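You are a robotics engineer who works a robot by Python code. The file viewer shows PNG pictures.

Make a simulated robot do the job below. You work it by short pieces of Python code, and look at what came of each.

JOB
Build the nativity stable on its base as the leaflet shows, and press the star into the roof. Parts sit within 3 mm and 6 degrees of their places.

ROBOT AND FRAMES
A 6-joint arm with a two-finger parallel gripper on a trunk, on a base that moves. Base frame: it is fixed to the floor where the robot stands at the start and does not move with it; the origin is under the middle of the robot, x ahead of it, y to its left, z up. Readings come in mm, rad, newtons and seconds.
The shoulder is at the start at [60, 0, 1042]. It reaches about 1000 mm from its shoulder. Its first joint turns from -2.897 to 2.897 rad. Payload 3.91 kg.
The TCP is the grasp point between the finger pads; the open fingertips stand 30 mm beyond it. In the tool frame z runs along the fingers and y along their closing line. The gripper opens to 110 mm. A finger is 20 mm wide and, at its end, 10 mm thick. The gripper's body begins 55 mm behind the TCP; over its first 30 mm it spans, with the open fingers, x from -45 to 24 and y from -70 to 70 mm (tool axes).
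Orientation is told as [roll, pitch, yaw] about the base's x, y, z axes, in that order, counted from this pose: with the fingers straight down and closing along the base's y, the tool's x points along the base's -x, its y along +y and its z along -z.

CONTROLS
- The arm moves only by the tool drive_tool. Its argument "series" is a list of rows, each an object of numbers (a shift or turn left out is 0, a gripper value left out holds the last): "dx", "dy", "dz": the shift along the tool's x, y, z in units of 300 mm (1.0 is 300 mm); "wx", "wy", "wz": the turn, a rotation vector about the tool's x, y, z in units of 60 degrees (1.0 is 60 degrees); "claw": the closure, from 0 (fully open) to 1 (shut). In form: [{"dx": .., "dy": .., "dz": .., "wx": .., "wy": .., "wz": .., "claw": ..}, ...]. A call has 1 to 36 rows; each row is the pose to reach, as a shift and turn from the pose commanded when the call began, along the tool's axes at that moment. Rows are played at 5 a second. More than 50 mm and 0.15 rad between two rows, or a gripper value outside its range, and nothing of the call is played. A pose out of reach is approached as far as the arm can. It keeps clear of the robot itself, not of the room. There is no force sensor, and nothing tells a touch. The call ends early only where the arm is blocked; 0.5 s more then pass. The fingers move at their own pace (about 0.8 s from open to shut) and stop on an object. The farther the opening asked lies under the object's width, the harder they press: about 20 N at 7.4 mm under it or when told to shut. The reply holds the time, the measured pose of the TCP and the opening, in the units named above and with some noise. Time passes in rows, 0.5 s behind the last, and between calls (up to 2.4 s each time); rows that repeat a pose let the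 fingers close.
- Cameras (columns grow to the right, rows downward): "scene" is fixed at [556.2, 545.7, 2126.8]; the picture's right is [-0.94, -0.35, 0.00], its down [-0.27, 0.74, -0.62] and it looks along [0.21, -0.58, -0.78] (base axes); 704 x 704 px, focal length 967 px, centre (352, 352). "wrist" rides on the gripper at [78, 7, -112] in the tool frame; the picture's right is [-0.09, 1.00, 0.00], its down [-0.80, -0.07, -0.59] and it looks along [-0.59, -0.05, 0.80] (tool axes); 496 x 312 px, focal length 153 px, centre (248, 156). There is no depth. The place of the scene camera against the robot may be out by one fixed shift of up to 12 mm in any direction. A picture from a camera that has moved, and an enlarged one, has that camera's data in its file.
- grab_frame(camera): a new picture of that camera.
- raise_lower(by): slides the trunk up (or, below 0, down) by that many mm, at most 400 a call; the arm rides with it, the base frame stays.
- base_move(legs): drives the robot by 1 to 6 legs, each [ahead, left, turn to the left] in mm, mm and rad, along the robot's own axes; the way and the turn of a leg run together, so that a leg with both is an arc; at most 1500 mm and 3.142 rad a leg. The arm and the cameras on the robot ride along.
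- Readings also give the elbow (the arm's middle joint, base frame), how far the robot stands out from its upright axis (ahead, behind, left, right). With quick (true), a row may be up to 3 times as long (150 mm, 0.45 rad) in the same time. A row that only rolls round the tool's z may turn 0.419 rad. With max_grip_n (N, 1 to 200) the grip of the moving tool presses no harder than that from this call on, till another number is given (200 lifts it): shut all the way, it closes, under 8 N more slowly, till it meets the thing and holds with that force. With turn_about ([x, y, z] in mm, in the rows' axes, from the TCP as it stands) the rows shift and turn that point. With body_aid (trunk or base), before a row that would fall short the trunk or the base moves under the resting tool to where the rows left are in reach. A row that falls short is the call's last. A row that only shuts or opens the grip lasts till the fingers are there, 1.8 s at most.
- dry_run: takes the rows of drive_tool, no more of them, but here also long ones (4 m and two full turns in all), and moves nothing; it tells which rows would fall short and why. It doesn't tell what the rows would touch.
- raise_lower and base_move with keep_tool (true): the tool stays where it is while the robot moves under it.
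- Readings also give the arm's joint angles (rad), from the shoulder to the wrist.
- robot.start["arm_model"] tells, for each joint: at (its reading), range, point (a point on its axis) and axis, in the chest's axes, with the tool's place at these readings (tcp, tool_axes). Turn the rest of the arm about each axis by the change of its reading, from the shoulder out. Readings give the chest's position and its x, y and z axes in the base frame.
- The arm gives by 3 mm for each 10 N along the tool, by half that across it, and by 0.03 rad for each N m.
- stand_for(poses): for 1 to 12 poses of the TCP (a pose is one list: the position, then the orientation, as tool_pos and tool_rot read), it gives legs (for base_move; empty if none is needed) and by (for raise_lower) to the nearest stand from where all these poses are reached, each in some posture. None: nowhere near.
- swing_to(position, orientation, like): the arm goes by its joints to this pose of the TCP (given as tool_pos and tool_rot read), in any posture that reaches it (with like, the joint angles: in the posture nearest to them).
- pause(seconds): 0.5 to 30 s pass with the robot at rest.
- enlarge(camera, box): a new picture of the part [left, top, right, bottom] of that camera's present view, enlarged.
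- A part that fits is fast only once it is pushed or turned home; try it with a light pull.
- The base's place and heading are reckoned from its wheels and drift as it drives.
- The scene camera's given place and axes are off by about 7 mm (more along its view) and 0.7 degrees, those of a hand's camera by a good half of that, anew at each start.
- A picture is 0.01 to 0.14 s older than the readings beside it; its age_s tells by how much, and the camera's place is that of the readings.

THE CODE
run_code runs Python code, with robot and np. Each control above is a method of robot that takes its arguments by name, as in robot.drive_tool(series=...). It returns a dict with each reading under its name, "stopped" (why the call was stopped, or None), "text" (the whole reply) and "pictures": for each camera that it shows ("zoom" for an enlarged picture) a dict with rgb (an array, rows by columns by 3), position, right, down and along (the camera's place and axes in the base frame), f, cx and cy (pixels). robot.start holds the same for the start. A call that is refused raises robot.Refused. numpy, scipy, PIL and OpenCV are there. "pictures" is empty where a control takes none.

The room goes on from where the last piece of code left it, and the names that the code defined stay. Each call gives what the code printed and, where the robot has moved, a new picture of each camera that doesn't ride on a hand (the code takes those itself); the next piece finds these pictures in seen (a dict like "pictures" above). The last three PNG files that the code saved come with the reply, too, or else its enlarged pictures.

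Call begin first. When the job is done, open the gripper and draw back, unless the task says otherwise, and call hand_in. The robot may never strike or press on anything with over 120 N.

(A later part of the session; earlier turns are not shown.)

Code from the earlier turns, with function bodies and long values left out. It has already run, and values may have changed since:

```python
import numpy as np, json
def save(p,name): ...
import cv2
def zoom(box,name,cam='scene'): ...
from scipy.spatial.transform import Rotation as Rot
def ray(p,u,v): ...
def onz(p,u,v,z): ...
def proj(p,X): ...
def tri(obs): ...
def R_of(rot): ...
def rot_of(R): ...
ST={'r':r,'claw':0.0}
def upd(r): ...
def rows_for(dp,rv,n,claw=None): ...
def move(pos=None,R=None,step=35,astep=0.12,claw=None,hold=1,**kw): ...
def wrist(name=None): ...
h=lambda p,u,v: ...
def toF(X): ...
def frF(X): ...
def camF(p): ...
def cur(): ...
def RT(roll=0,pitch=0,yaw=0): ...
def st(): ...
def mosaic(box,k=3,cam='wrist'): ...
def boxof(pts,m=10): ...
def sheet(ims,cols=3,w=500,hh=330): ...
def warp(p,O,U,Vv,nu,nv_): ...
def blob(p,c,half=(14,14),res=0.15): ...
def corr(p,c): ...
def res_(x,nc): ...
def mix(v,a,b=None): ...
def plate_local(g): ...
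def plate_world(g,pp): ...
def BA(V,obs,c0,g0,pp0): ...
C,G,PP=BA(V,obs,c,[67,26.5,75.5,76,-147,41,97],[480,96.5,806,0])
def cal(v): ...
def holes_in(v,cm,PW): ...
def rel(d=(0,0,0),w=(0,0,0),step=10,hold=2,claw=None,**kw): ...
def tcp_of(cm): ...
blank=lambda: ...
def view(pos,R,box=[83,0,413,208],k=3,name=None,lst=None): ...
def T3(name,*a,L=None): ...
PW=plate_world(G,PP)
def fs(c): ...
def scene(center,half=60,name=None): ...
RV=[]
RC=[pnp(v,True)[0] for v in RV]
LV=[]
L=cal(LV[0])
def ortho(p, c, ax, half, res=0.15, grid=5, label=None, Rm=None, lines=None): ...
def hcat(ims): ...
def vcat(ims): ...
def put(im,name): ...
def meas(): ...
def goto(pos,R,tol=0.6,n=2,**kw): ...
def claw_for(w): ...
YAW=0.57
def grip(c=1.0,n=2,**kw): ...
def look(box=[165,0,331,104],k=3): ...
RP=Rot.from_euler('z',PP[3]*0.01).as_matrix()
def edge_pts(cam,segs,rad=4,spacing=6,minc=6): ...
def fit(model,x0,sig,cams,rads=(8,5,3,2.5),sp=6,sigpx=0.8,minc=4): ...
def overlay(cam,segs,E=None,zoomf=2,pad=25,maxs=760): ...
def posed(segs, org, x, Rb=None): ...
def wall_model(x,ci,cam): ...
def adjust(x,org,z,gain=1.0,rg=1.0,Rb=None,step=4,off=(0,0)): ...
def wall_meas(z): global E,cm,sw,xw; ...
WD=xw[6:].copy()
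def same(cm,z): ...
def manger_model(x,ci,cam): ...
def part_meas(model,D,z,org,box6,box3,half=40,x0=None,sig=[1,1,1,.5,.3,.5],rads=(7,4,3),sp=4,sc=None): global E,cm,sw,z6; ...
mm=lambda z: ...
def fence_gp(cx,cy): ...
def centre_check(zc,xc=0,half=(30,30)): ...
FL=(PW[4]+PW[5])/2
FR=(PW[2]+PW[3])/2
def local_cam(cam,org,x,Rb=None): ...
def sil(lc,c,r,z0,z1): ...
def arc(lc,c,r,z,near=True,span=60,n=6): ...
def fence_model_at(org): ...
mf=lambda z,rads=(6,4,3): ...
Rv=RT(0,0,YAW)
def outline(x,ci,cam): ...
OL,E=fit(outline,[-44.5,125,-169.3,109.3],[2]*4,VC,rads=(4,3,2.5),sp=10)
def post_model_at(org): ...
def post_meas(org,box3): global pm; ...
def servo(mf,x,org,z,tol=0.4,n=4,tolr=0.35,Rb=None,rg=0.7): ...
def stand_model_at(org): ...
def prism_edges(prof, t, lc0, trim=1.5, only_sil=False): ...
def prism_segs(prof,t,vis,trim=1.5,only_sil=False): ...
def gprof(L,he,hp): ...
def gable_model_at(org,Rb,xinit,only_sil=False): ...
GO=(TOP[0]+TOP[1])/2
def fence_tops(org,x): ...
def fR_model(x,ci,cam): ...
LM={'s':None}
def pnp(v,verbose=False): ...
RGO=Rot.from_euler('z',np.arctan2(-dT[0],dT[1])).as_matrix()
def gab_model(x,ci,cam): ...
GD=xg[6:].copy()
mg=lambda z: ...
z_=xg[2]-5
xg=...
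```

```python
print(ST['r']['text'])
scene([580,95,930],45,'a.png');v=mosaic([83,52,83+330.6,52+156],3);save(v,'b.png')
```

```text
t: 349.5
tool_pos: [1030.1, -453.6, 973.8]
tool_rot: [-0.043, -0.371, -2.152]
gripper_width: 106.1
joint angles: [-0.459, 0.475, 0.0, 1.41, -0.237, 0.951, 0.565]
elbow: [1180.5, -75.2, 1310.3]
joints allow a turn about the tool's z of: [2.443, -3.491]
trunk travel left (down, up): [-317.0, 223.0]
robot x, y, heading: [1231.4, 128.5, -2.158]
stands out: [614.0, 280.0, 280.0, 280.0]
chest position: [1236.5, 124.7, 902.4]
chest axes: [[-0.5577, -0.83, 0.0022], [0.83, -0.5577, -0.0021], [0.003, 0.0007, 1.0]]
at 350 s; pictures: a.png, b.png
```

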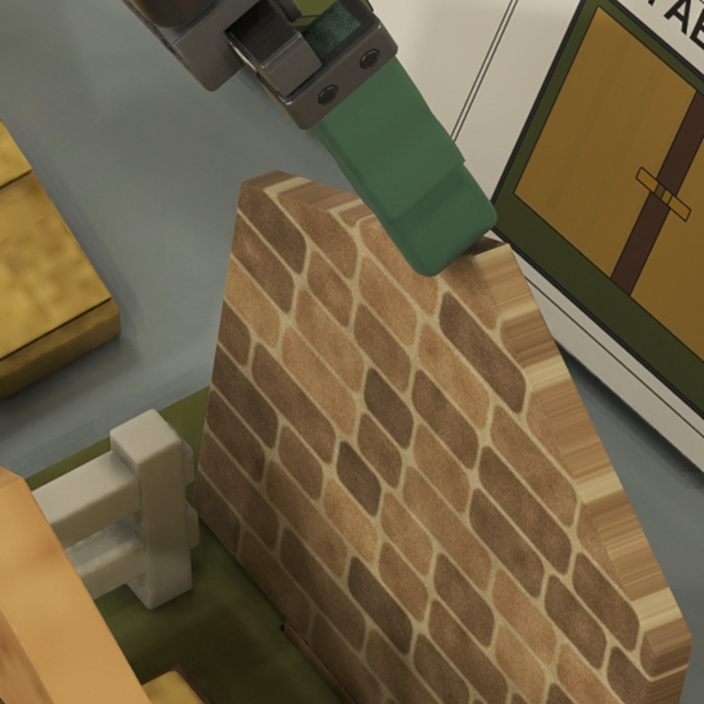

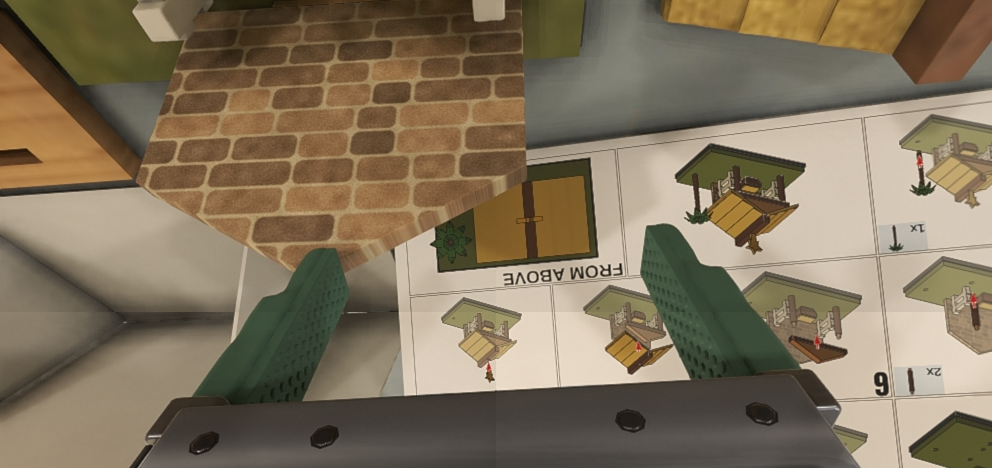

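```python
rel((-10,4,16),step=2.5);st()
rel((-8,2,20),step=4);st()
rel((-20,0,40),step=12);st()
move([500,95,1060],RT(0,0,YAW));st()
move([480,300,1060],RT(0,0,YAW));st()
sb=scene([530,70,850],100,'a.png');scene([580,95,860],55,'b.png');
```

```text
t 351.6 pos [588.56 154.91 980.5 ] rot [0.23, -20.28, -0.57] w 109.1 q [-0.452, 0.449, 0.0, 1.412, -0.18, 0.967, 0.536] trunk -317.0
t 353.3 pos [581.79 155.68 997.2 ] rot [0.4, -20.05, -0.11] w 110.1 q [-0.457, 0.419, 0.0, 1.4, -0.171, 1.009, 0.525] trunk -317.0
t 354.7 pos [ 561.1   154.62 1037.7 ] rot [0.4, -20.05, -0.11] w 110.1 q [-0.478, 0.347, 0.0, 1.379, -0.169, 1.103, 0.529] trunk -317.0
t 356.1 pos [ 498.6    97.31 1060.1 ] rot [0.0, 0.11, 0.23] w 110.1 q [-0.356, 0.309, 0.0, 1.297, 0.002, 1.538, 0.347] trunk -317.0
t 357.9 pos [ 482.03  299.14 1058.4 ] rot [-0.17, -0.11, 0.69] w 110.1 q [-0.744, 0.461, 0.0, 1.098, -0.002, 1.581, 0.728] trunk -317.0
at 358 s; pictures: scene, a.png, b.png
```

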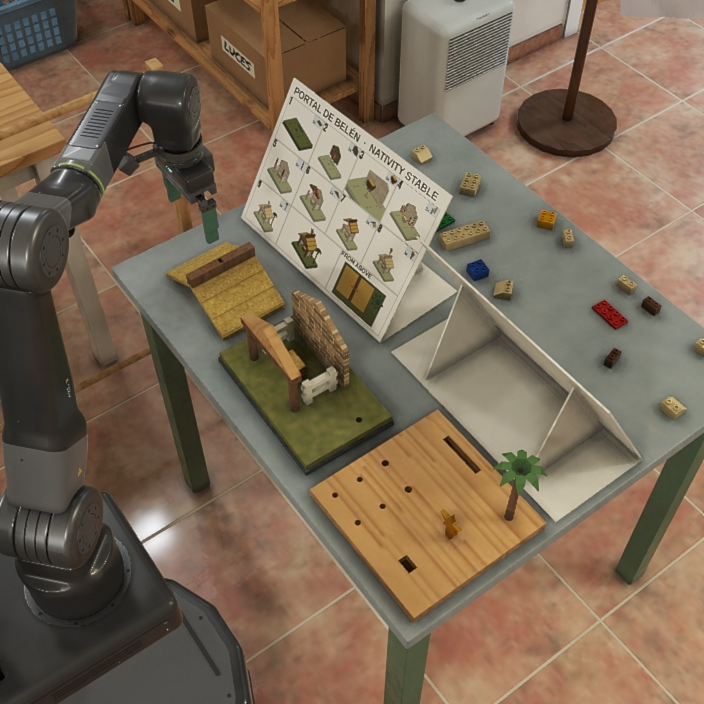

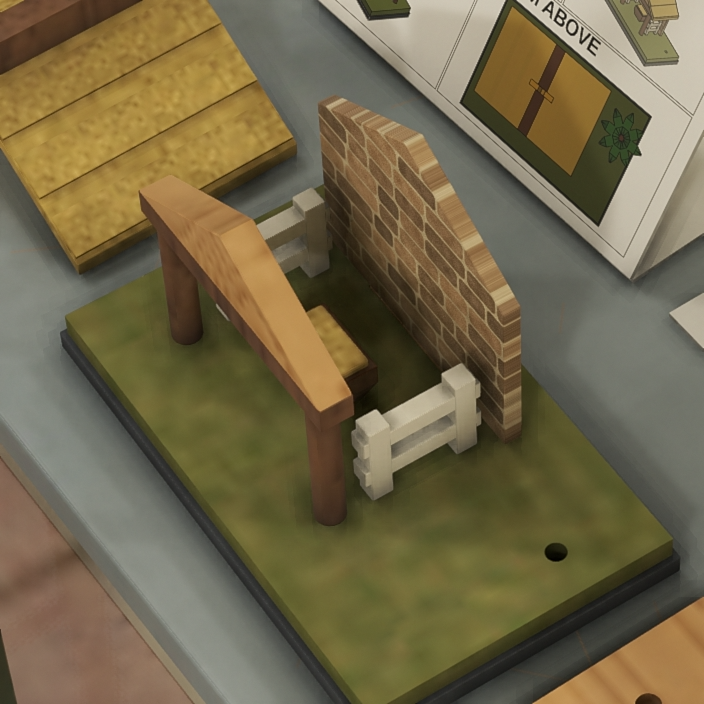

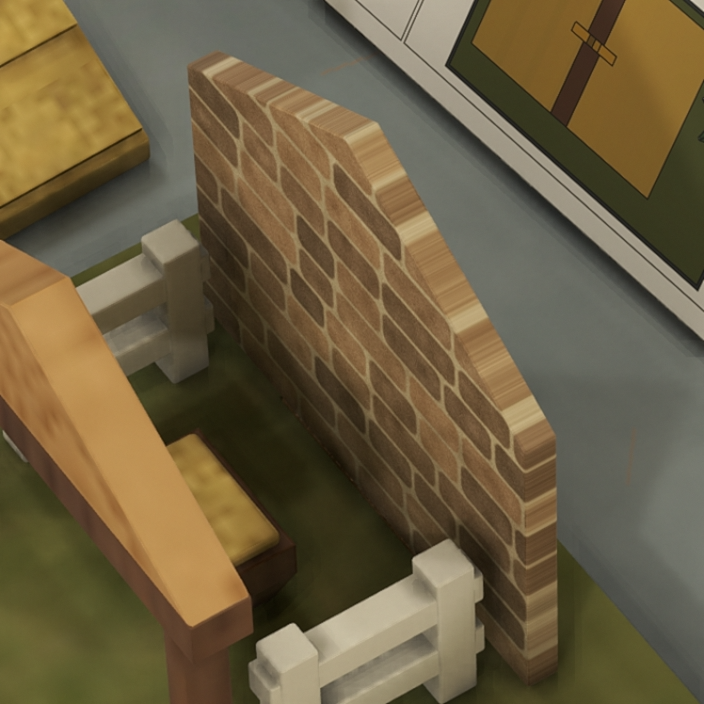

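```python
PP_old=PP.copy()
sb=scene([530,65,806],105)
print(onz(sb,*proj(sb,PW[6]),PP[2]))
def plate_model(x,ci,cam):
    a,b,c,d=OL;k=6;Rb=Rot.from_euler('z',x[2]*0.01).as_matrix();org=np.array([x[0],x[1],PP[2]])
    s=[[(a,c+k,0),(a,d-k,0)],[(a+k,c,0),(b-k,c,0)],[(a+k,d,0),(-12,d,0)],[(b,c+k,0),(b,c+100,0)]]
    s+=arc([0,0],(G[3],G[4]),5.45,0,span=180,n=16)
    return np.array(s,float)@Rb.T+org
b=blob(sb,PW[6]+[6,-8,0],half=(16,16));print(b[1],b[1]-PW[6])
best=None
for yaw in np.arange(-2,4.1,0.5):
    o=b[1][:2]-Rot.from_euler('z',yaw*0.01).as_matrix()[:2,:2]@G[3:5]
    n=len(edge_pts(sb,plate_model([o[0],o[1],yaw],0,None),1.5,6,5))
    if best is None or n>best[0]: best=(n,o,yaw)
print(best)
xb,E=fit(plate_model,[*best[1],best[2]],[3,3,2],[sb],rads=(3,2.5,2),sp=5)
put(overlay(sb,plate_model(xb,0,None),E[0],2,maxs=1000),'a.png');print('slid',xb[:2]-PP[:2],'turned deg',np.degrees((xb[2]-PP[3])*.01))
```

```text
[557.26 -48.44 805.8 ]
[560.18 -54.79 805.8 ] [ 2.91 -6.35  0.  ]
(178, array([488.27,  91.33]), np.float64(-2.0))
fit [488.3   91.32  -2.05] 
 sd [0.05 0.05 0.04] n [211] med px 0.07
slid [ 7.28 -4.14] turned deg -1.739574831803974
at 358 s; pictures: a.png
```

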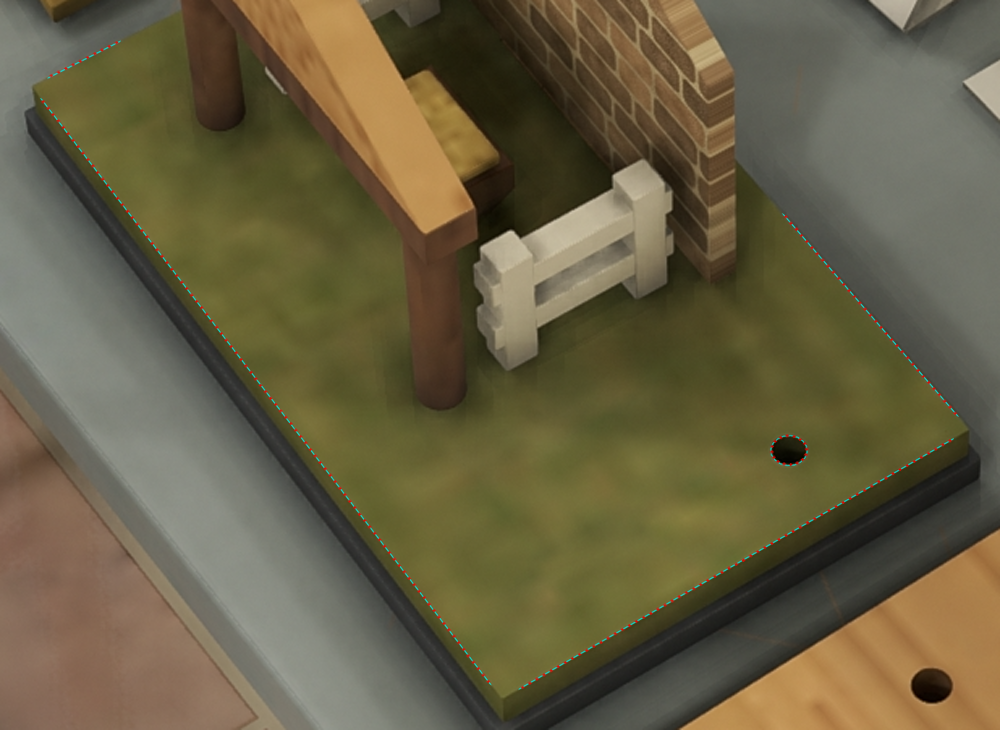

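```python
def set_plate(xb):
    global PP,RP,PW,FL,FR,GO,RGO,YB
    PP=np.array([xb[0],xb[1],PP[2],xb[2]]);RP=Rot.from_euler('z',PP[3]*0.01).as_matrix();PW=plate_world(G,PP)
    FL=(PW[4]+PW[5])/2;FR=(PW[2]+PW[3])/2;GO=PP[:3]+[0,0,84.3];RGO=RP;YB=np.degrees(PP[3]*.01)
set_plate(xb);LM['s']=None
def boxpts(lo,hi,d=4):
    g=np.stack(np.meshgrid(*[np.linspace(a,b,max(2,int((b-a)/d)+1)) for a,b in zip(lo,hi)]),-1).reshape(-1,3)
    return g
def inP(X): return np.asarray(X,float)@RP.T+PP[:3]
def gablepts(x0,x1,z0,he,hp,L=79.5):
    g=boxpts((x0,-L,z0),(x1,L,hp));top=hp-(hp-he)*np.abs(g[:,1])/L;g[:,2]=np.minimum(g[:,2],top);return g
OB={}
def build_obs():
    OB['wall']=inP(gablepts(G[6]-5,G[6]+5,0,100,144.5));OB['gable']=inP(gablepts(-9,9,84,99,144.5))
    OB['posts']=inP(np.vstack([boxpts((-8,g*G[0]-8,0),(8,g*G[0]+8,84)) for g in(-1,1)]))
    OB['fences']=inP(np.vstack([boxpts((17,g*G[0]-6,0),(83,g*G[0]+6,52)) for g in(-1,1)]))
    OB['plate']=inP(boxpts((-47,-172,-1),(127,112,0),8))
build_obs()
OB['table']=boxpts((405,-410,781),(900,520,783),12);OB['tray']=boxpts((423,-378,796),(688,-110,798),8)
g=boxpts((470,240,783),(607,440,845),5);g[:,2]=np.minimum(g[:,2],845-np.abs(g[:,1]-340)*.56);OB['roof']=np.vstack([g,boxpts((470,330,840),(607,351,864))])
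OB['star']=boxpts((546,-327,798),(556,-282,864));OB['palm']=np.vstack([boxpts((638,-340,798),(654,-324,930)),boxpts((605,-372,915),(686,-292,965))])
s_,y_=np.meshgrid(np.linspace(0,1,50),np.linspace(60,490,60));OB['leaflet']=np.stack([690+s_*160,y_,783+s_*250],-1).reshape(-1,3)
g=boxpts((690,-390,783),(900,50,960),10);g[:,2]=np.minimum(g[:,2],790+(g[:,0]-700).clip(0)*1.0);OB['stand']=g
def clearance(p,R,w,skip=()):
    bx=[((-10,w/2,0),(10,w/2+10,30)),((-10,-w/2-10,0),(10,-w/2,30)),((-11,w/2,-55),(11,w/2+16,0)),((-11,-w/2-16,-55),(11,-w/2,0)),((-45,-72,-85),(24,72,-55)),((-50,-75,-135),(45,75,-85)),((-55,-55,-260),(55,55,-135)),((30,-18,-150),(112,32,-92))]
    best=(1e9,None)
    for n,P in OB.items():
        if n in skip: continue
        Q=(P-p)@R;Q=Q[(np.abs(Q)<330).all(1)]
        if not len(Q): continue
        for lo,hi in bx:
            d=np.linalg.norm(np.maximum(0,np.maximum(np.array(lo)-Q,Q-np.array(hi))),axis=1).min()
            if d<best[0]: best=(float(d),n)
    return best
def path_clear(pos,R,claw=None,skip=()):
    p0,Rc=cur();rv=Rot.from_matrix(Rc.T@R).as_rotvec();pos=np.array(pos,float);w0=ST['r']['gripper_width'];ws={w0} if claw is None else {w0,110*(1-claw)}
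    n=int(max(np.linalg.norm(pos-p0)/12,np.linalg.norm(rv)/0.08))+1
    return min((clearance(p0+(pos-p0)*s,Rc@Rot.from_rotvec(rv*s).as_matrix(),w,skip) for s in np.linspace(0,1,n+1)[1:] for w in ws),key=lambda t:t[0])
if '_move' not in globals(): _move=move
def move(pos=None,R=None,skip=(),margin=12,**kw):
    p0,Rc=cur();c=path_clear(p0 if pos is None else pos,Rc if R is None else R,kw.get('claw'),skip)
    if c[0]<margin: raise RuntimeError('path too close: %s'%(c,))
    return _move(pos,R,**kw)
move([470,95,1040],RT(0,0,YB),hold=3)
move([430,90,960],RT(0,-20,YB),hold=3)
v=mosaic([124,40,124+248,40+156],6);v1=pnp(v,True)[0];save(v1,'a.png')
move([480,-30,1040],RT(0,0,45));move([535,10,1010],RT(0,0,90+YB),hold=3)
v=mosaic([124,40,124+248,40+156],6);v2=pnp(v,True)[0];save(v2,'b.png')
```

```text
pnp [] edges [84 30 25  0] [ 0.45  0.42  0.13 -0.08  0.11  0.07] res 0.11
pnp ['palm'] edges [55 21  3 32] [-0.04  0.47 -0.52 -0.04  0.07 -0.08] res 0.22
at 366 s; pictures: scene, a.png, b.png
```

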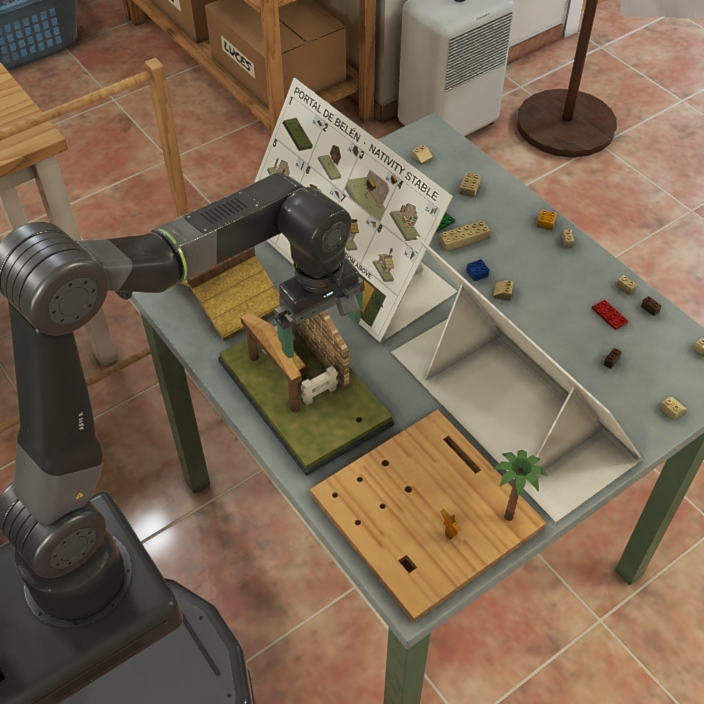

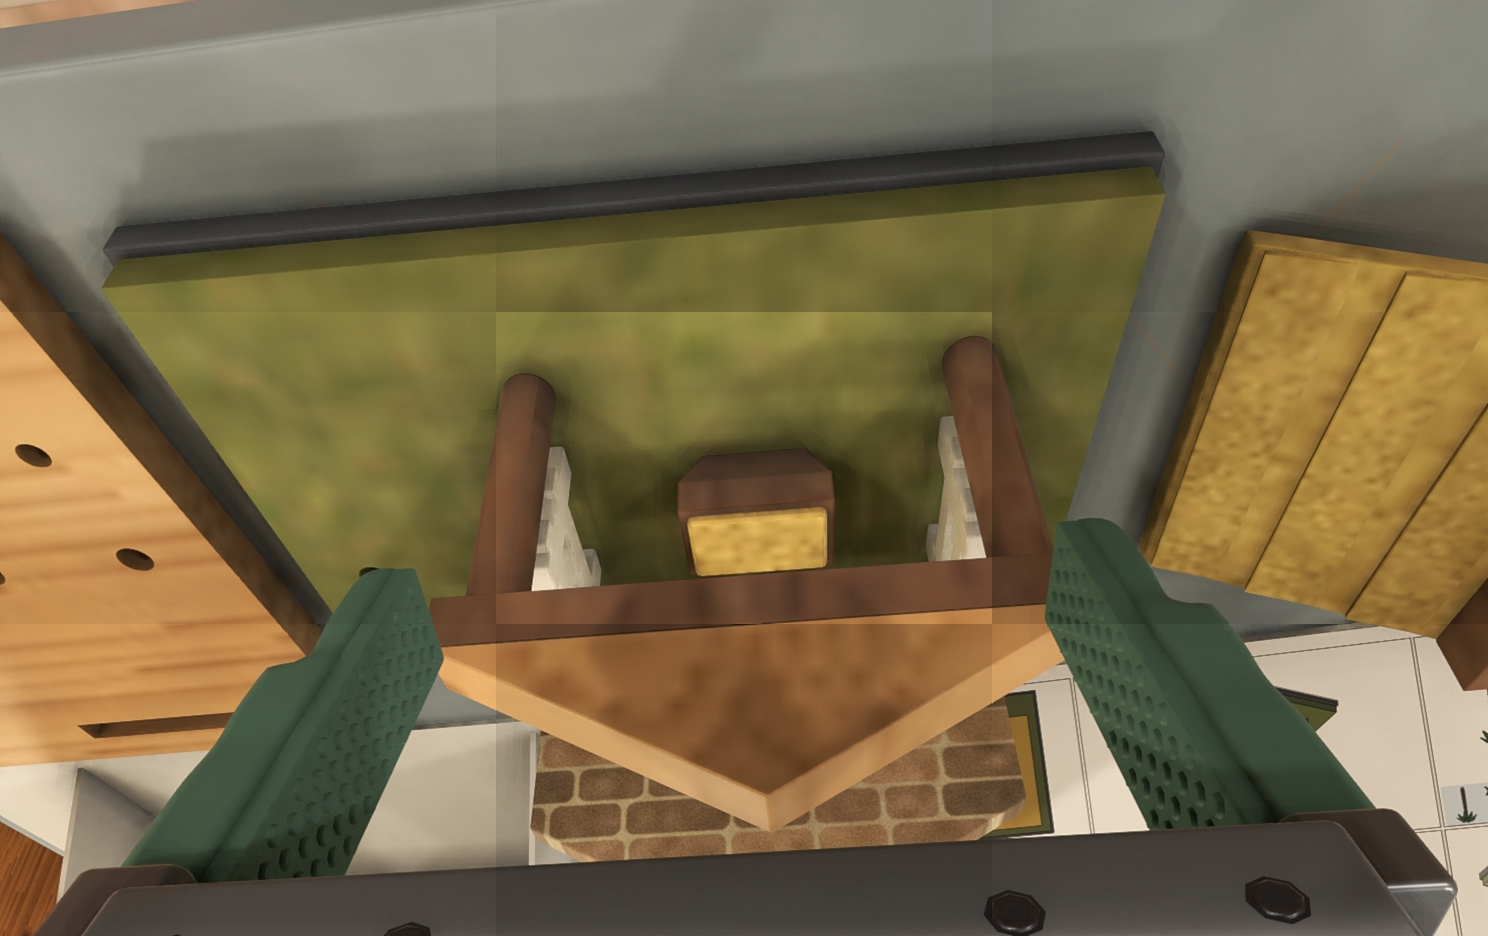

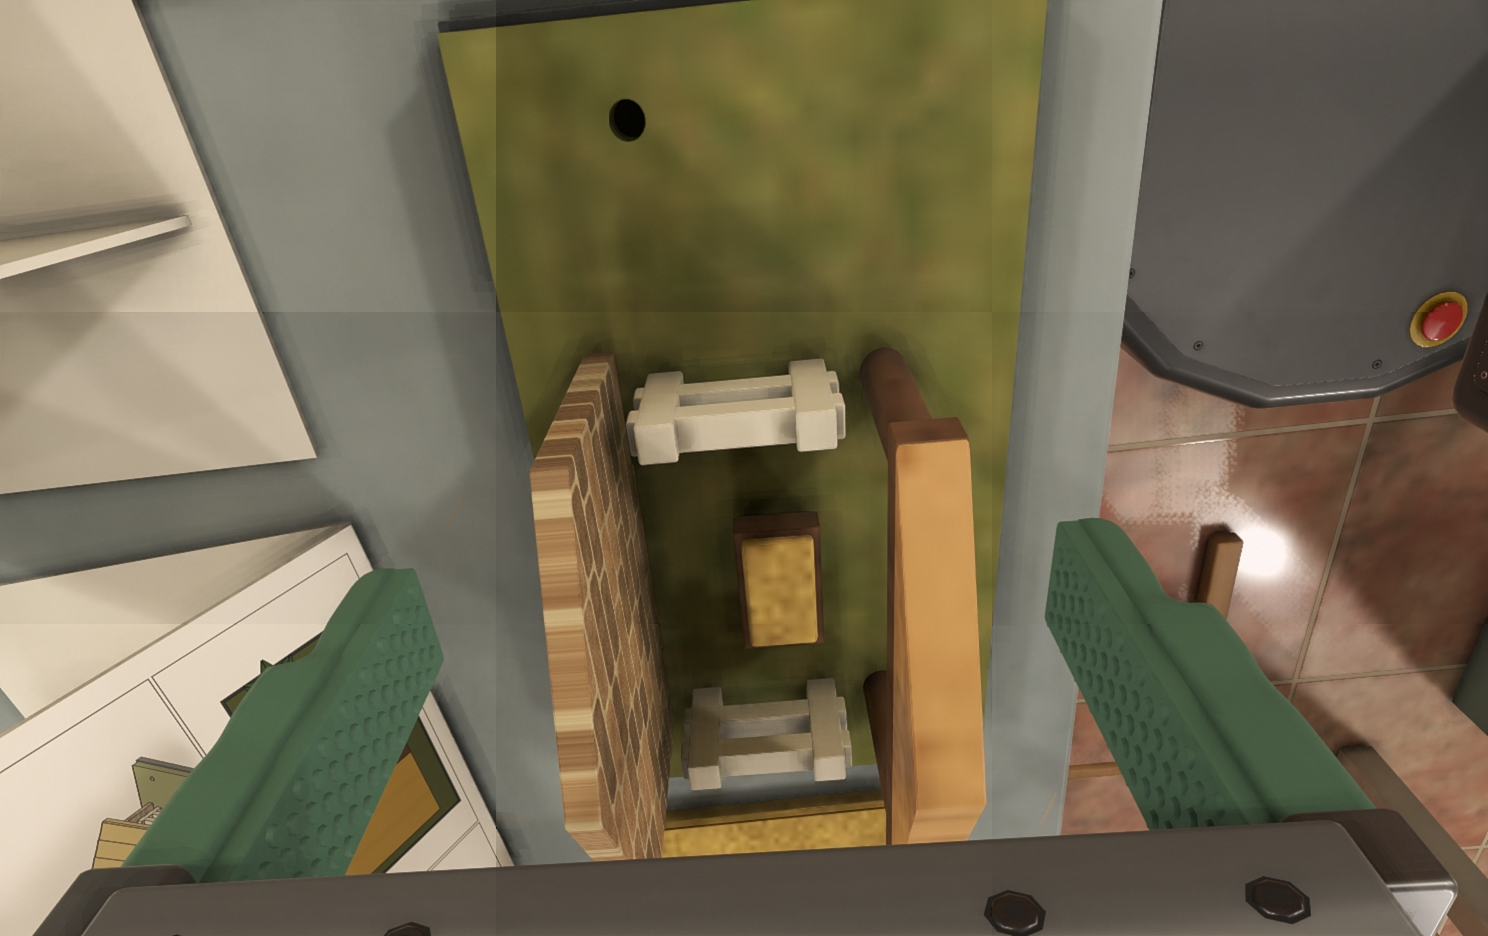

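```python
def gen_model(org,D,cams,Rb=None):
    T_,L,he,hp=D
    vis=[prism_edges(gprof(L,he,hp),T_,local_cam(c,org,np.zeros(6),Rb)) for c in cams]
    return lambda x,ci,cam: posed(prism_segs(gprof(L,he,hp),T_,vis[ci],only_sil=True),org,x,Rb)
cams=[sb,v2,v1]
wm=gen_model(PW[8],(WD[1],WD[0],WD[2],WD[3]),cams[:2]);xW,E=fit(wm,np.zeros(6),[1,1,1,.5,2,.5],cams[:2],rads=(6,4,3,2),sp=5)
ims=[overlay(c,wm(xW,i,c),E[i],2,maxs=520) for i,c in enumerate(cams[:2])]
gm=gen_model(GO,(GD[1],GD[0],GD[2],GD[3]),cams);xG,E=fit(gm,np.zeros(6),[1,1,1,.5,2,.5],cams,rads=(6,4,3,2),sp=5)
ims+=[overlay(c,gm(xG,i,c),E[i],2,maxs=520) for i,c in enumerate(cams)]
put(hcat(ims),'a.png')
print('wall peak',RP.T@(posed([[0,0,WD[3]]],PW[8],xW)[0]-PP[:3]),'gable peak',RP.T@(posed([[0,0,GD[3]]],GO,xG)[0]-PP[:3]))
# leaflet top view rectified to plate coordinates (outer dark rim taken 2 mm beyond the green)
a,b,c,d=OL;mrg=2.0
src=np.float32([(444,431),(697,391),(721,562),(476,595)]);sc_=4.5
dst=np.float32([((y-c+20)*sc_,(b+20-x)*sc_) for x,y in[(a-mrg,c-mrg),(a-mrg,d+mrg),(b+mrg,d+mrg),(b+mrg,c-mrg)]])
im=cv2.warpPerspective(L['rgb'],cv2.getPerspectiveTransform(src-0.5,dst-0.5),(int((d-c+40)*sc_),int((b-a+40)*sc_)),flags=cv2.INTER_CUBIC)
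for x in range(-60,141,10):
    y=int((b+20-x)*sc_);cv2.line(im,(0,y),(25,y),(255,0,0),1);cv2.putText(im,str(x),(28,y+4),0,.45,(255,0,0),1,cv2.LINE_AA)
for yy in range(-180,121,20):
    x=int((yy-c+20)*sc_);cv2.line(im,(x,0),(x,20),(255,0,0),1);cv2.putText(im,str(yy),(x-12,34),0,.45,(255,0,0),1,cv2.LINE_AA)
put(im,'b.png');print(OL,G)
```

```text
fit [ 1.3   1.61  0.17  0.88 -0.59  0.08] 
 sd [0.08 0.2  0.3  0.13 0.04 0.04] n [121, 187] med px 0.34
fit [-0.02  0.5   0.46 -0.02 -0.06  0.13] 
 sd [0.03 0.03 0.02 0.03 0.05 0.03] n [116, 163, 251] med px 0.33
wall peak [ 94.53  -0.61 144.34] gable peak [ -0.08   0.52 144.4 ]
[ -44.83  124.51 -169.46  109.48] [  65.83   25.91   73.79   74.81 -144.65   39.9    94.71]
at 366 s; pictures: a.png, b.png
```

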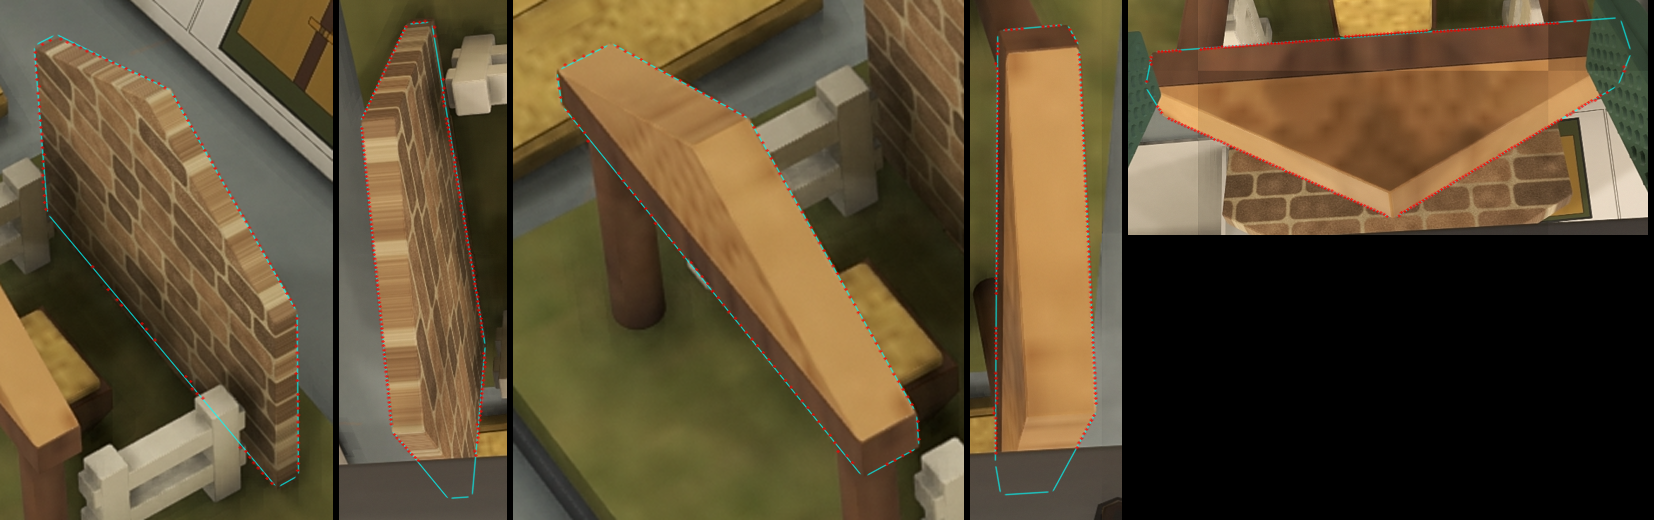

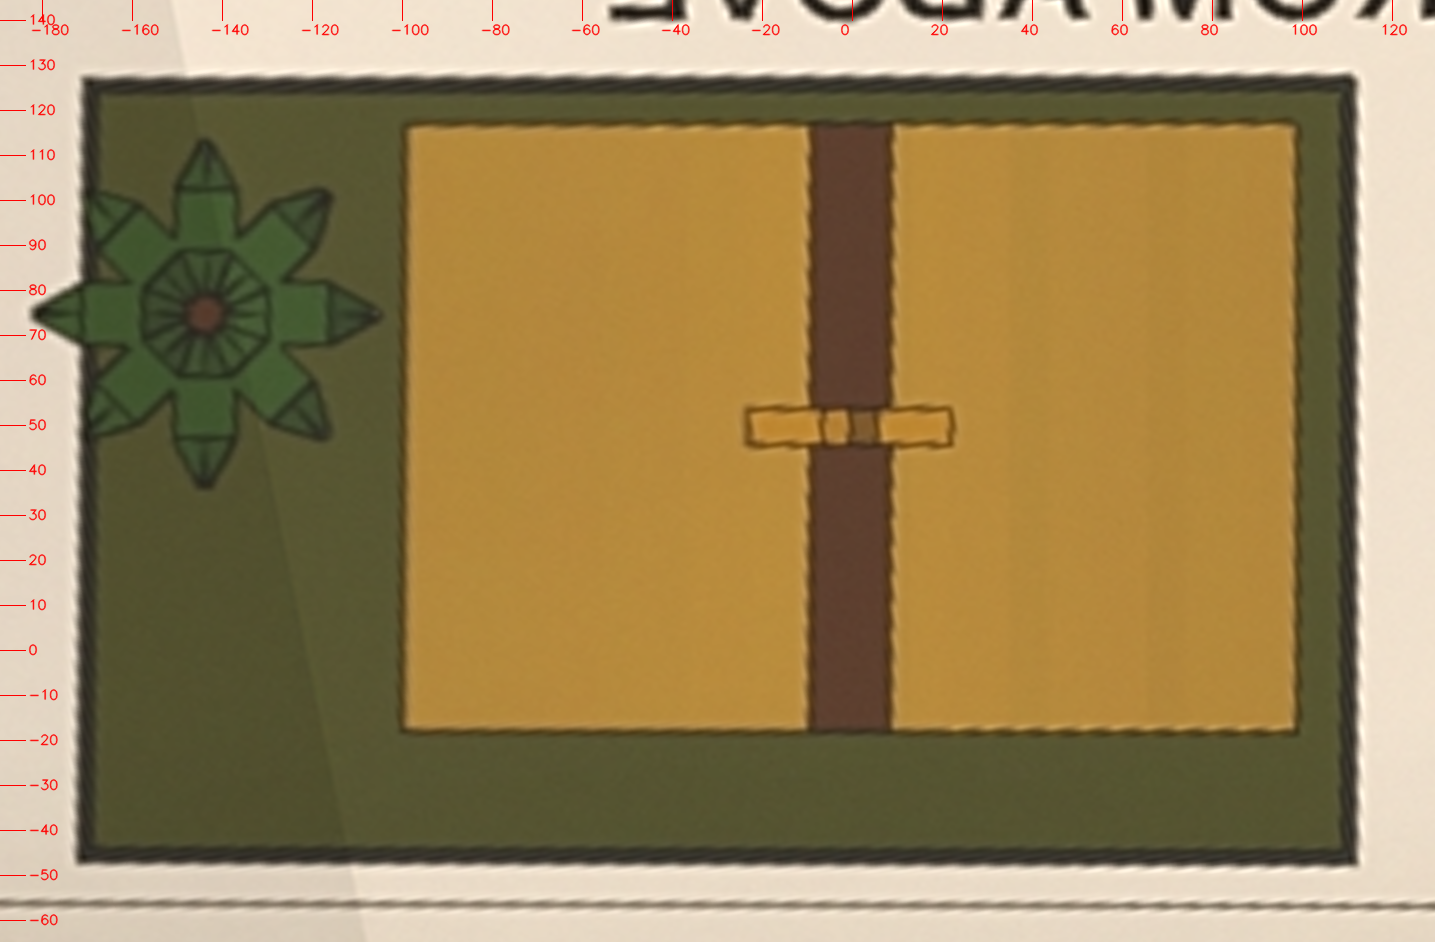

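```python
move([480,100,1050],RT(0,0,40));move([420,320,1000],RT(0,-10,0))
UV_=[]
view([405,345,850],RT(0,-42,0),box=[207,120,207+82.67,120+52],k=6,lst=UV_)
view([405,300,850],RT(0,-42,0),box=[250,120,250+82.67,120+52],k=6,lst=UV_)
view([405,385,850],RT(0,-42,0),box=[175,120,175+82.67,120+52],k=6,lst=UV_)
UC=[cal(v) for v in UV_]
put(hcat([cv2.resize(np.clip((c['rgb']/255.)**0.6*255,0,255).astype(np.uint8),None,fx=1.2,fy=1.2) for c in UC]),'a.png')
```

```text
t 372.2 pos [402.64 347.16 849.3 ] rot [0.29, -42.11, -0.4] w 110.1 q [-1.073, 0.557, 0.0, 1.995, -1.326, 0.649, 2.21] trunk -317.0
t 373.2 pos [407.03 298.76 849.7 ] rot [-0.29, -41.65, 0.11] w 110.1 q [-0.981, 0.503, 0.0, 2.098, -1.449, 0.592, 2.26] trunk -317.0
t 374.5 pos [406.63 384.07 850.1 ] rot [0.11, -42.11, -0.17] w 110.1 q [-1.126, 0.609, 0.0, 1.885, -1.225, 0.695, 2.133] trunk -317.0
at 375 s; pictures: scene, a.png
```

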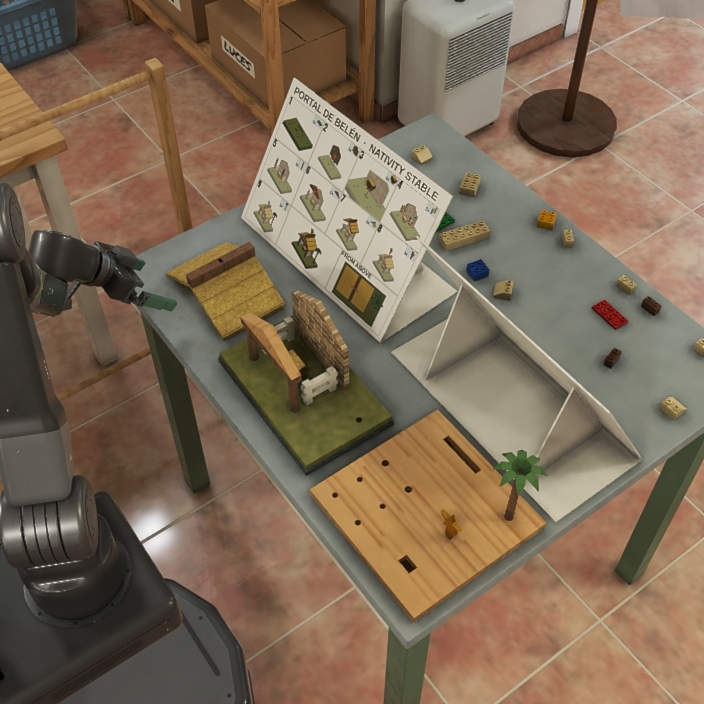

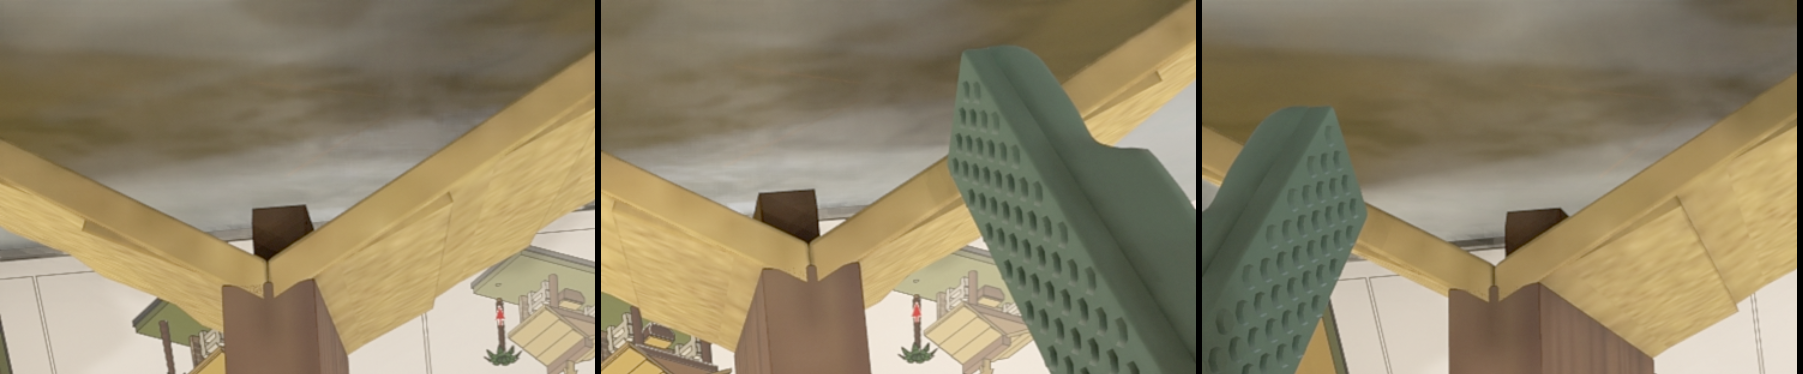

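```python
k_=lambda i,u,v:(i,(u-i*601.2)/1.2,v/1.2)
b1=T3('block bottom R',k_(0,253,208),k_(1,760,193),k_(2,1507,212),L=UC)
b2=T3('block bottom L',k_(0,306,205),k_(1,815,189),k_(2,1561,208),L=UC)
ap=T3('under apex',k_(0,268,260),k_(1,810,243),k_(2,1494,265),L=UC)
r1=T3('beam foot R',k_(0,223,286),k_(1,764,268),k_(2,1450,290),L=UC)
r2=T3('beam foot L',k_(0,314,280),k_(1,858,262),k_(2,1540,282),L=UC)
move([420,340,960],RT(0,-15,0))
view([560,340,940],RT(0,0,1.5),box=[207,10,207+82.67,10+156],k=6,lst=RV,name='a.png')
sr=scene([538,340,840],55)
RC=[pnp(RV[-1])[0] if False else cal(RV[-1])]+RC[:3]
put(hcat([ortho(RC[0],[538,340,863],'yx',(30,80),res=0.2),ortho(RC[1],[538,340,863],'yx',(30,80),res=0.2),ortho(sr,[538,340,863],'yx',(30,80),res=0.2)]),'b.png')
```

```text
block bottom R [500.07 334.11 818.46] [0.7 0.4 0.5]
block bottom L [500.77 345.82 818.3 ] [0.7 0.3 0.5]
under apex [470.38 339.05 836.33] [0.7 0.3 0.5]
beam foot R [470.99 330.33 840.46] [0.6 0.3 0.4]
beam foot L [471.23 347.52 840.29] [0.8 0.3 0.6]
t 378.2 pos [560.07 338.92 943.5 ] rot [0.06, -0.11, 1.26] w 110.1 q [-0.703, 0.723, 0.0, 1.012, -0.002, 1.403, 0.679] trunk -317.0
at 378 s; pictures: scene, a.png, b.png
```

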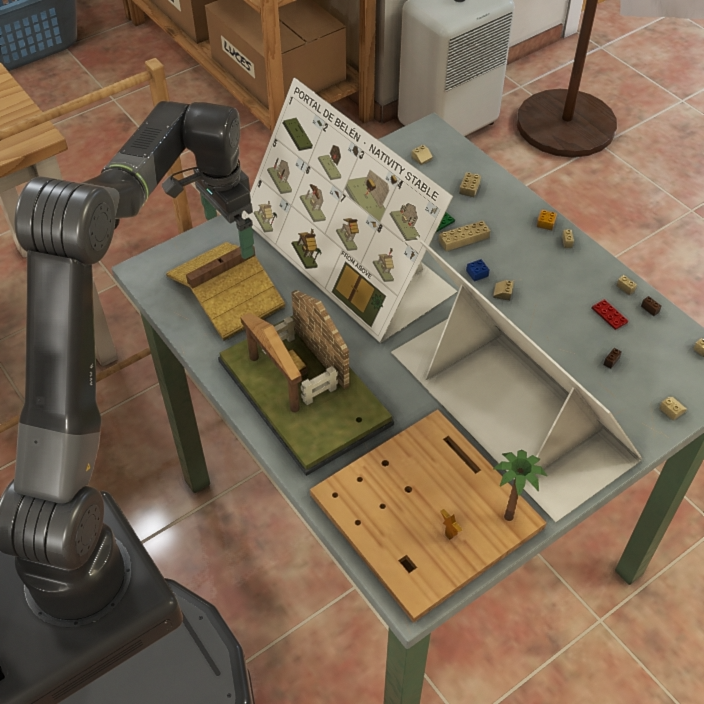

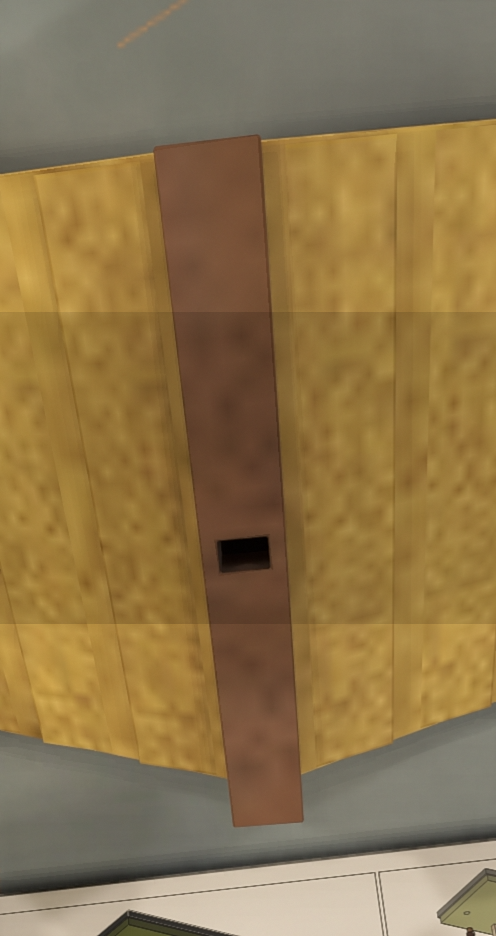

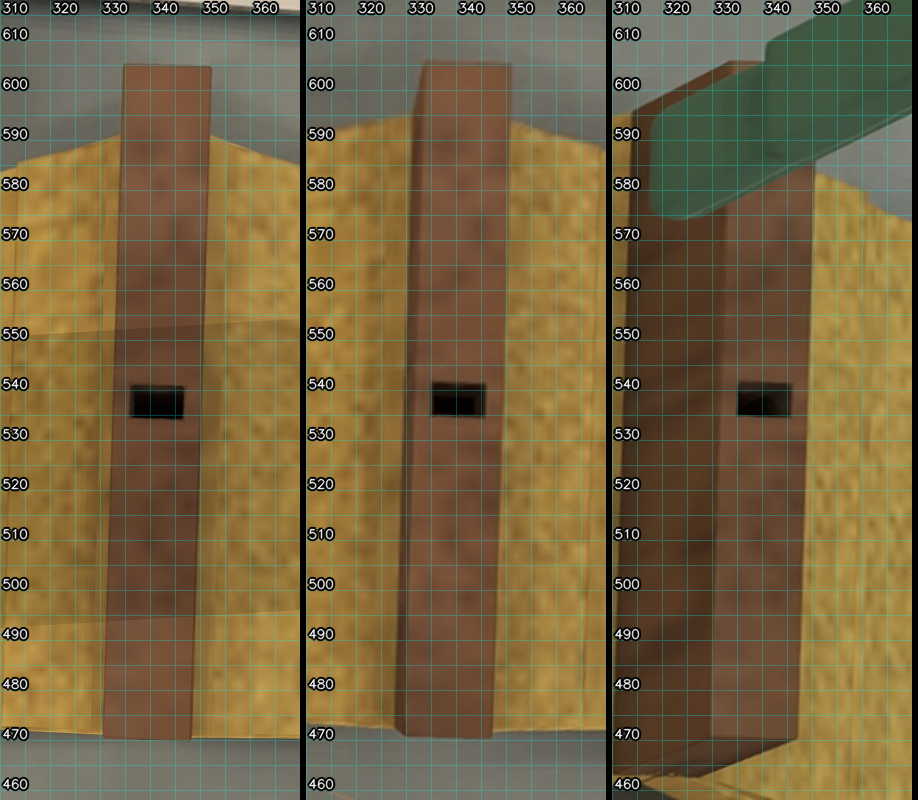

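```python
Rr_=RT(0,0,1.6);gp=np.array([537.8,340.8,875])
goto(gp+[0,0,50],Rr_,claw=claw_for(34))
goto(gp,Rr_,step=10,skip=('roof',));st();print(gp,meas()[0])
c_=centre_check(12,0,(25,40))
```

```text
t 383.3 pos [538.18 340.56 874.7 ] rot [-0.17, 0.06, 1.66] w 34.3 q [-0.73, 0.75, 0.0, 1.169, -0.002, 1.223, 0.698] trunk -317.0
[537.8 340.8 875. ] [538.41 340.99 874.48]
at 383 s; pictures: scene, a.png
```

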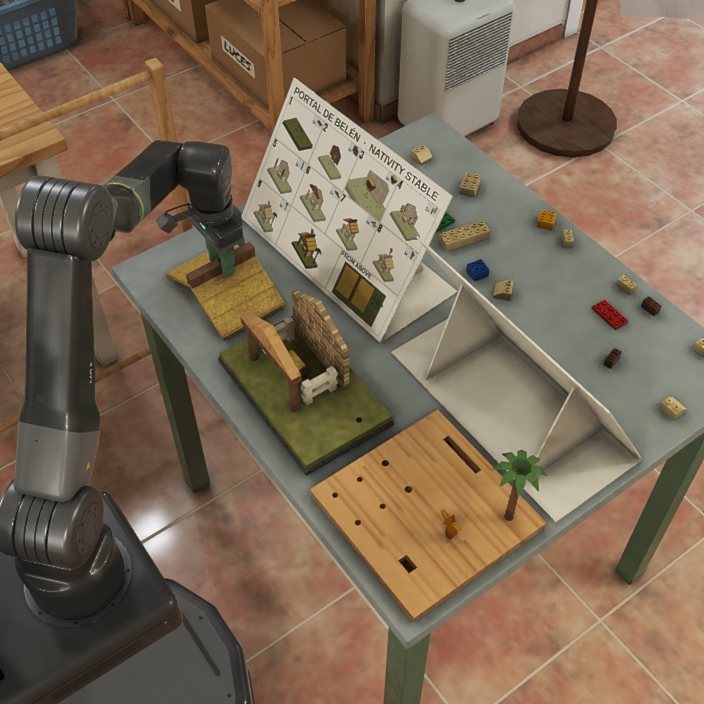

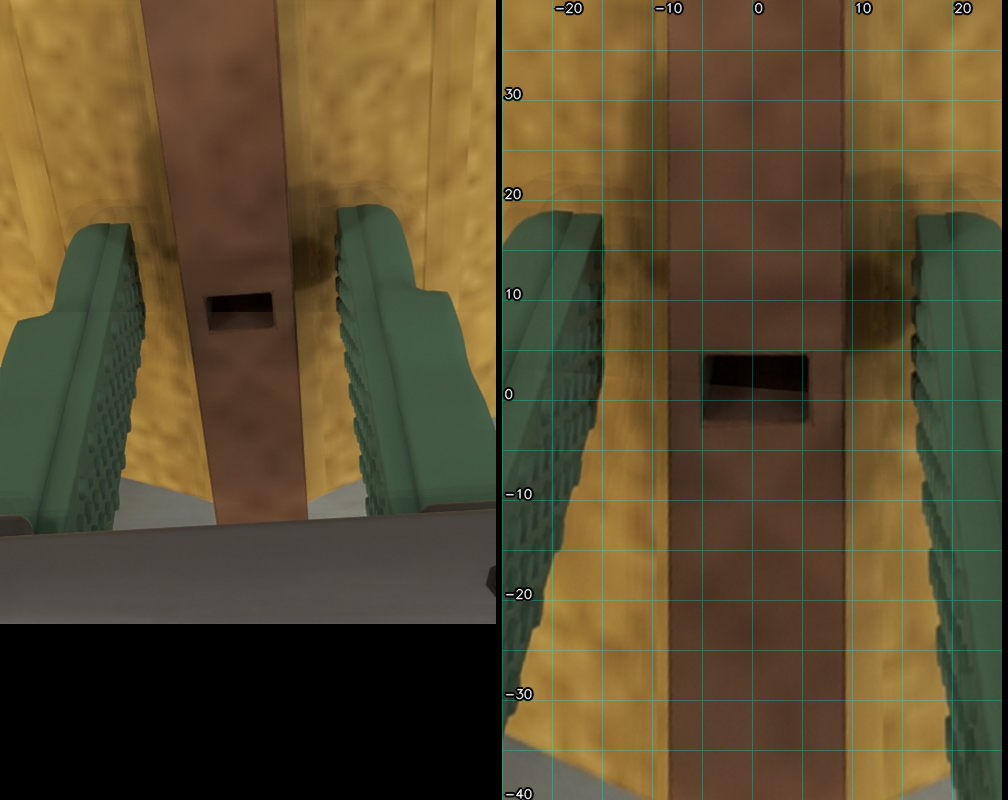

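```python
rel((-0.9,0.7,0));grip(1.0,3);st();GR=meas();print(GR[0],np.degrees(rot_of(GR[1])))
va=mosaic([207,40,207+82.67,40+156],4)
rel((0,0,6),step=3);rel((0,0,24),step=6);st()
vb=mosaic([207,40,207+82.67,40+156],4);sr=scene([538,340,860],55)
put(hcat([va['rgb'],vb['rgb'],sr['rgb']]),'a.png');ROOFPTS=OB.pop('roof')
```

```text
t 385.2 pos [537.94 340.39 875.  ] rot [-0.17, 0.06, 1.66] w 17.8 q [-0.731, 0.75, 0.0, 1.171, 0.0, 1.223, 0.698] trunk -317.0
[537.34 341.29 875.25] [-0.15  0.07  1.68]
t 387.6 pos [536.22 341.89 903.8 ] rot [-0.23, 0.06, 1.66] w 17.8 q [-0.733, 0.719, 0.0, 1.134, -0.002, 1.29, 0.7] trunk -317.0
at 388 s; pictures: scene, a.png
```

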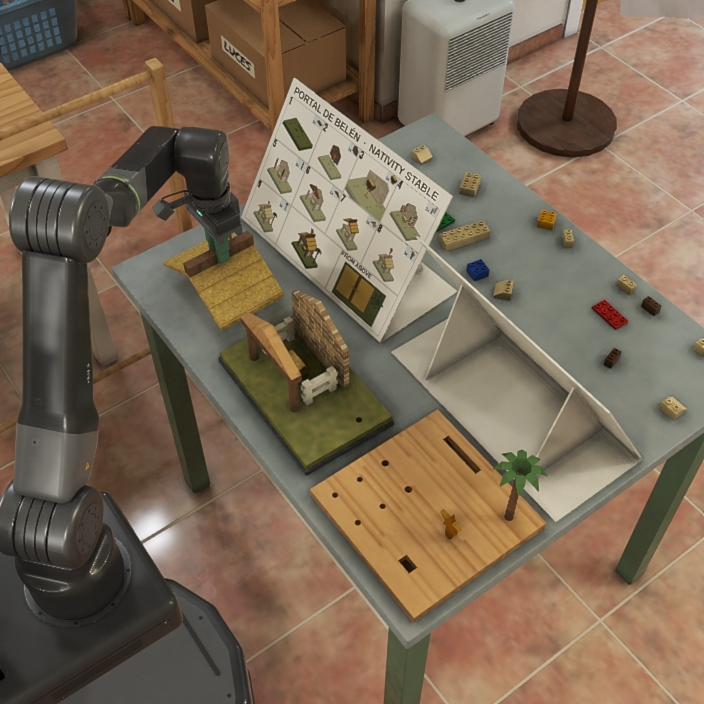

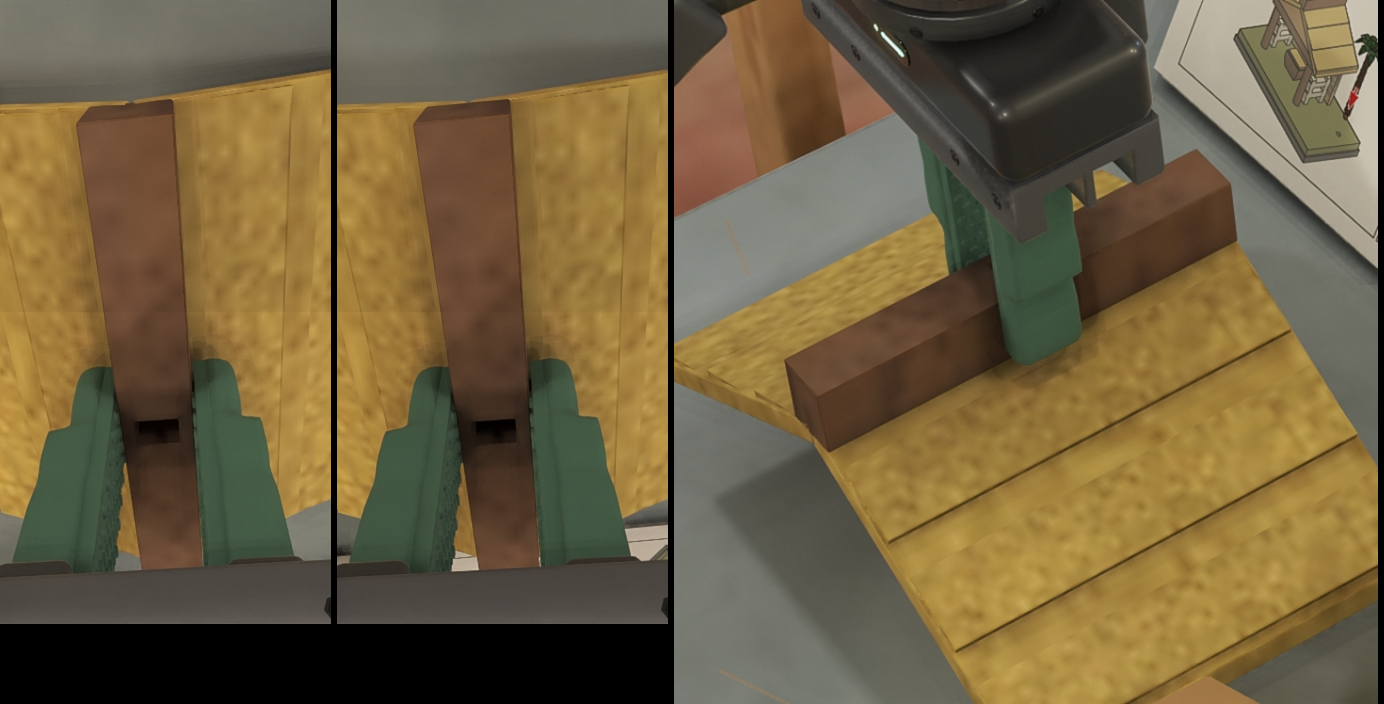

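```python
RO=inP([49.4,0,144.4+26.7])   # ridge top centre when seated
Rb_=RT(0,0,YB)
move([530,340,1072],Rr_,step=22);st()
assert abs(cur()[0][2]-1072)<6
goto([RO[0],RO[1],1072],Rb_,step=22);st()
goto([RO[0],RO[1],RO[2]+12+26],Rb_,step=10);st()
cm,p,R=look([0,0,496,208]);z6=same(cm,mosaic([207,50,207+82.67,50+156],6));sw=scene(RO+[0,0,-25],75)
put(hcat([z6['rgb'],sw['rgb']]),'a.png');save(cm,'b.png')
```

```text
t 389.7 pos [ 530.39  337.64 1072.1 ] rot [0.11, -0.17, 1.55] w 17.8 q [-0.737, 0.611, 0.0, 0.834, 0.0, 1.693, 0.703] trunk -317.0
t 393.9 pos [ 538.46   89.28 1072.7 ] rot [-0.23, -0.17, -1.6] w 17.8 q [-0.316, 0.389, 0.0, 1.159, -0.003, 1.592, 0.34] trunk -317.0
t 397.1 pos [ 537.6    90.02 1014.7 ] rot [-0.06, 0.23, -1.03] w 17.8 q [-0.314, 0.415, 0.0, 1.283, 0.002, 1.447, 0.33] trunk -317.0
pnp [] edges [39  5  5  0] [-0.04 -0.06 -0.31  0.06 -0.06  0.03] res 0.11
tcp [ 537.7    90.13 1014.72] [-0.03  0.3  -1.08]
at 397 s; pictures: scene, a.png, b.png
```

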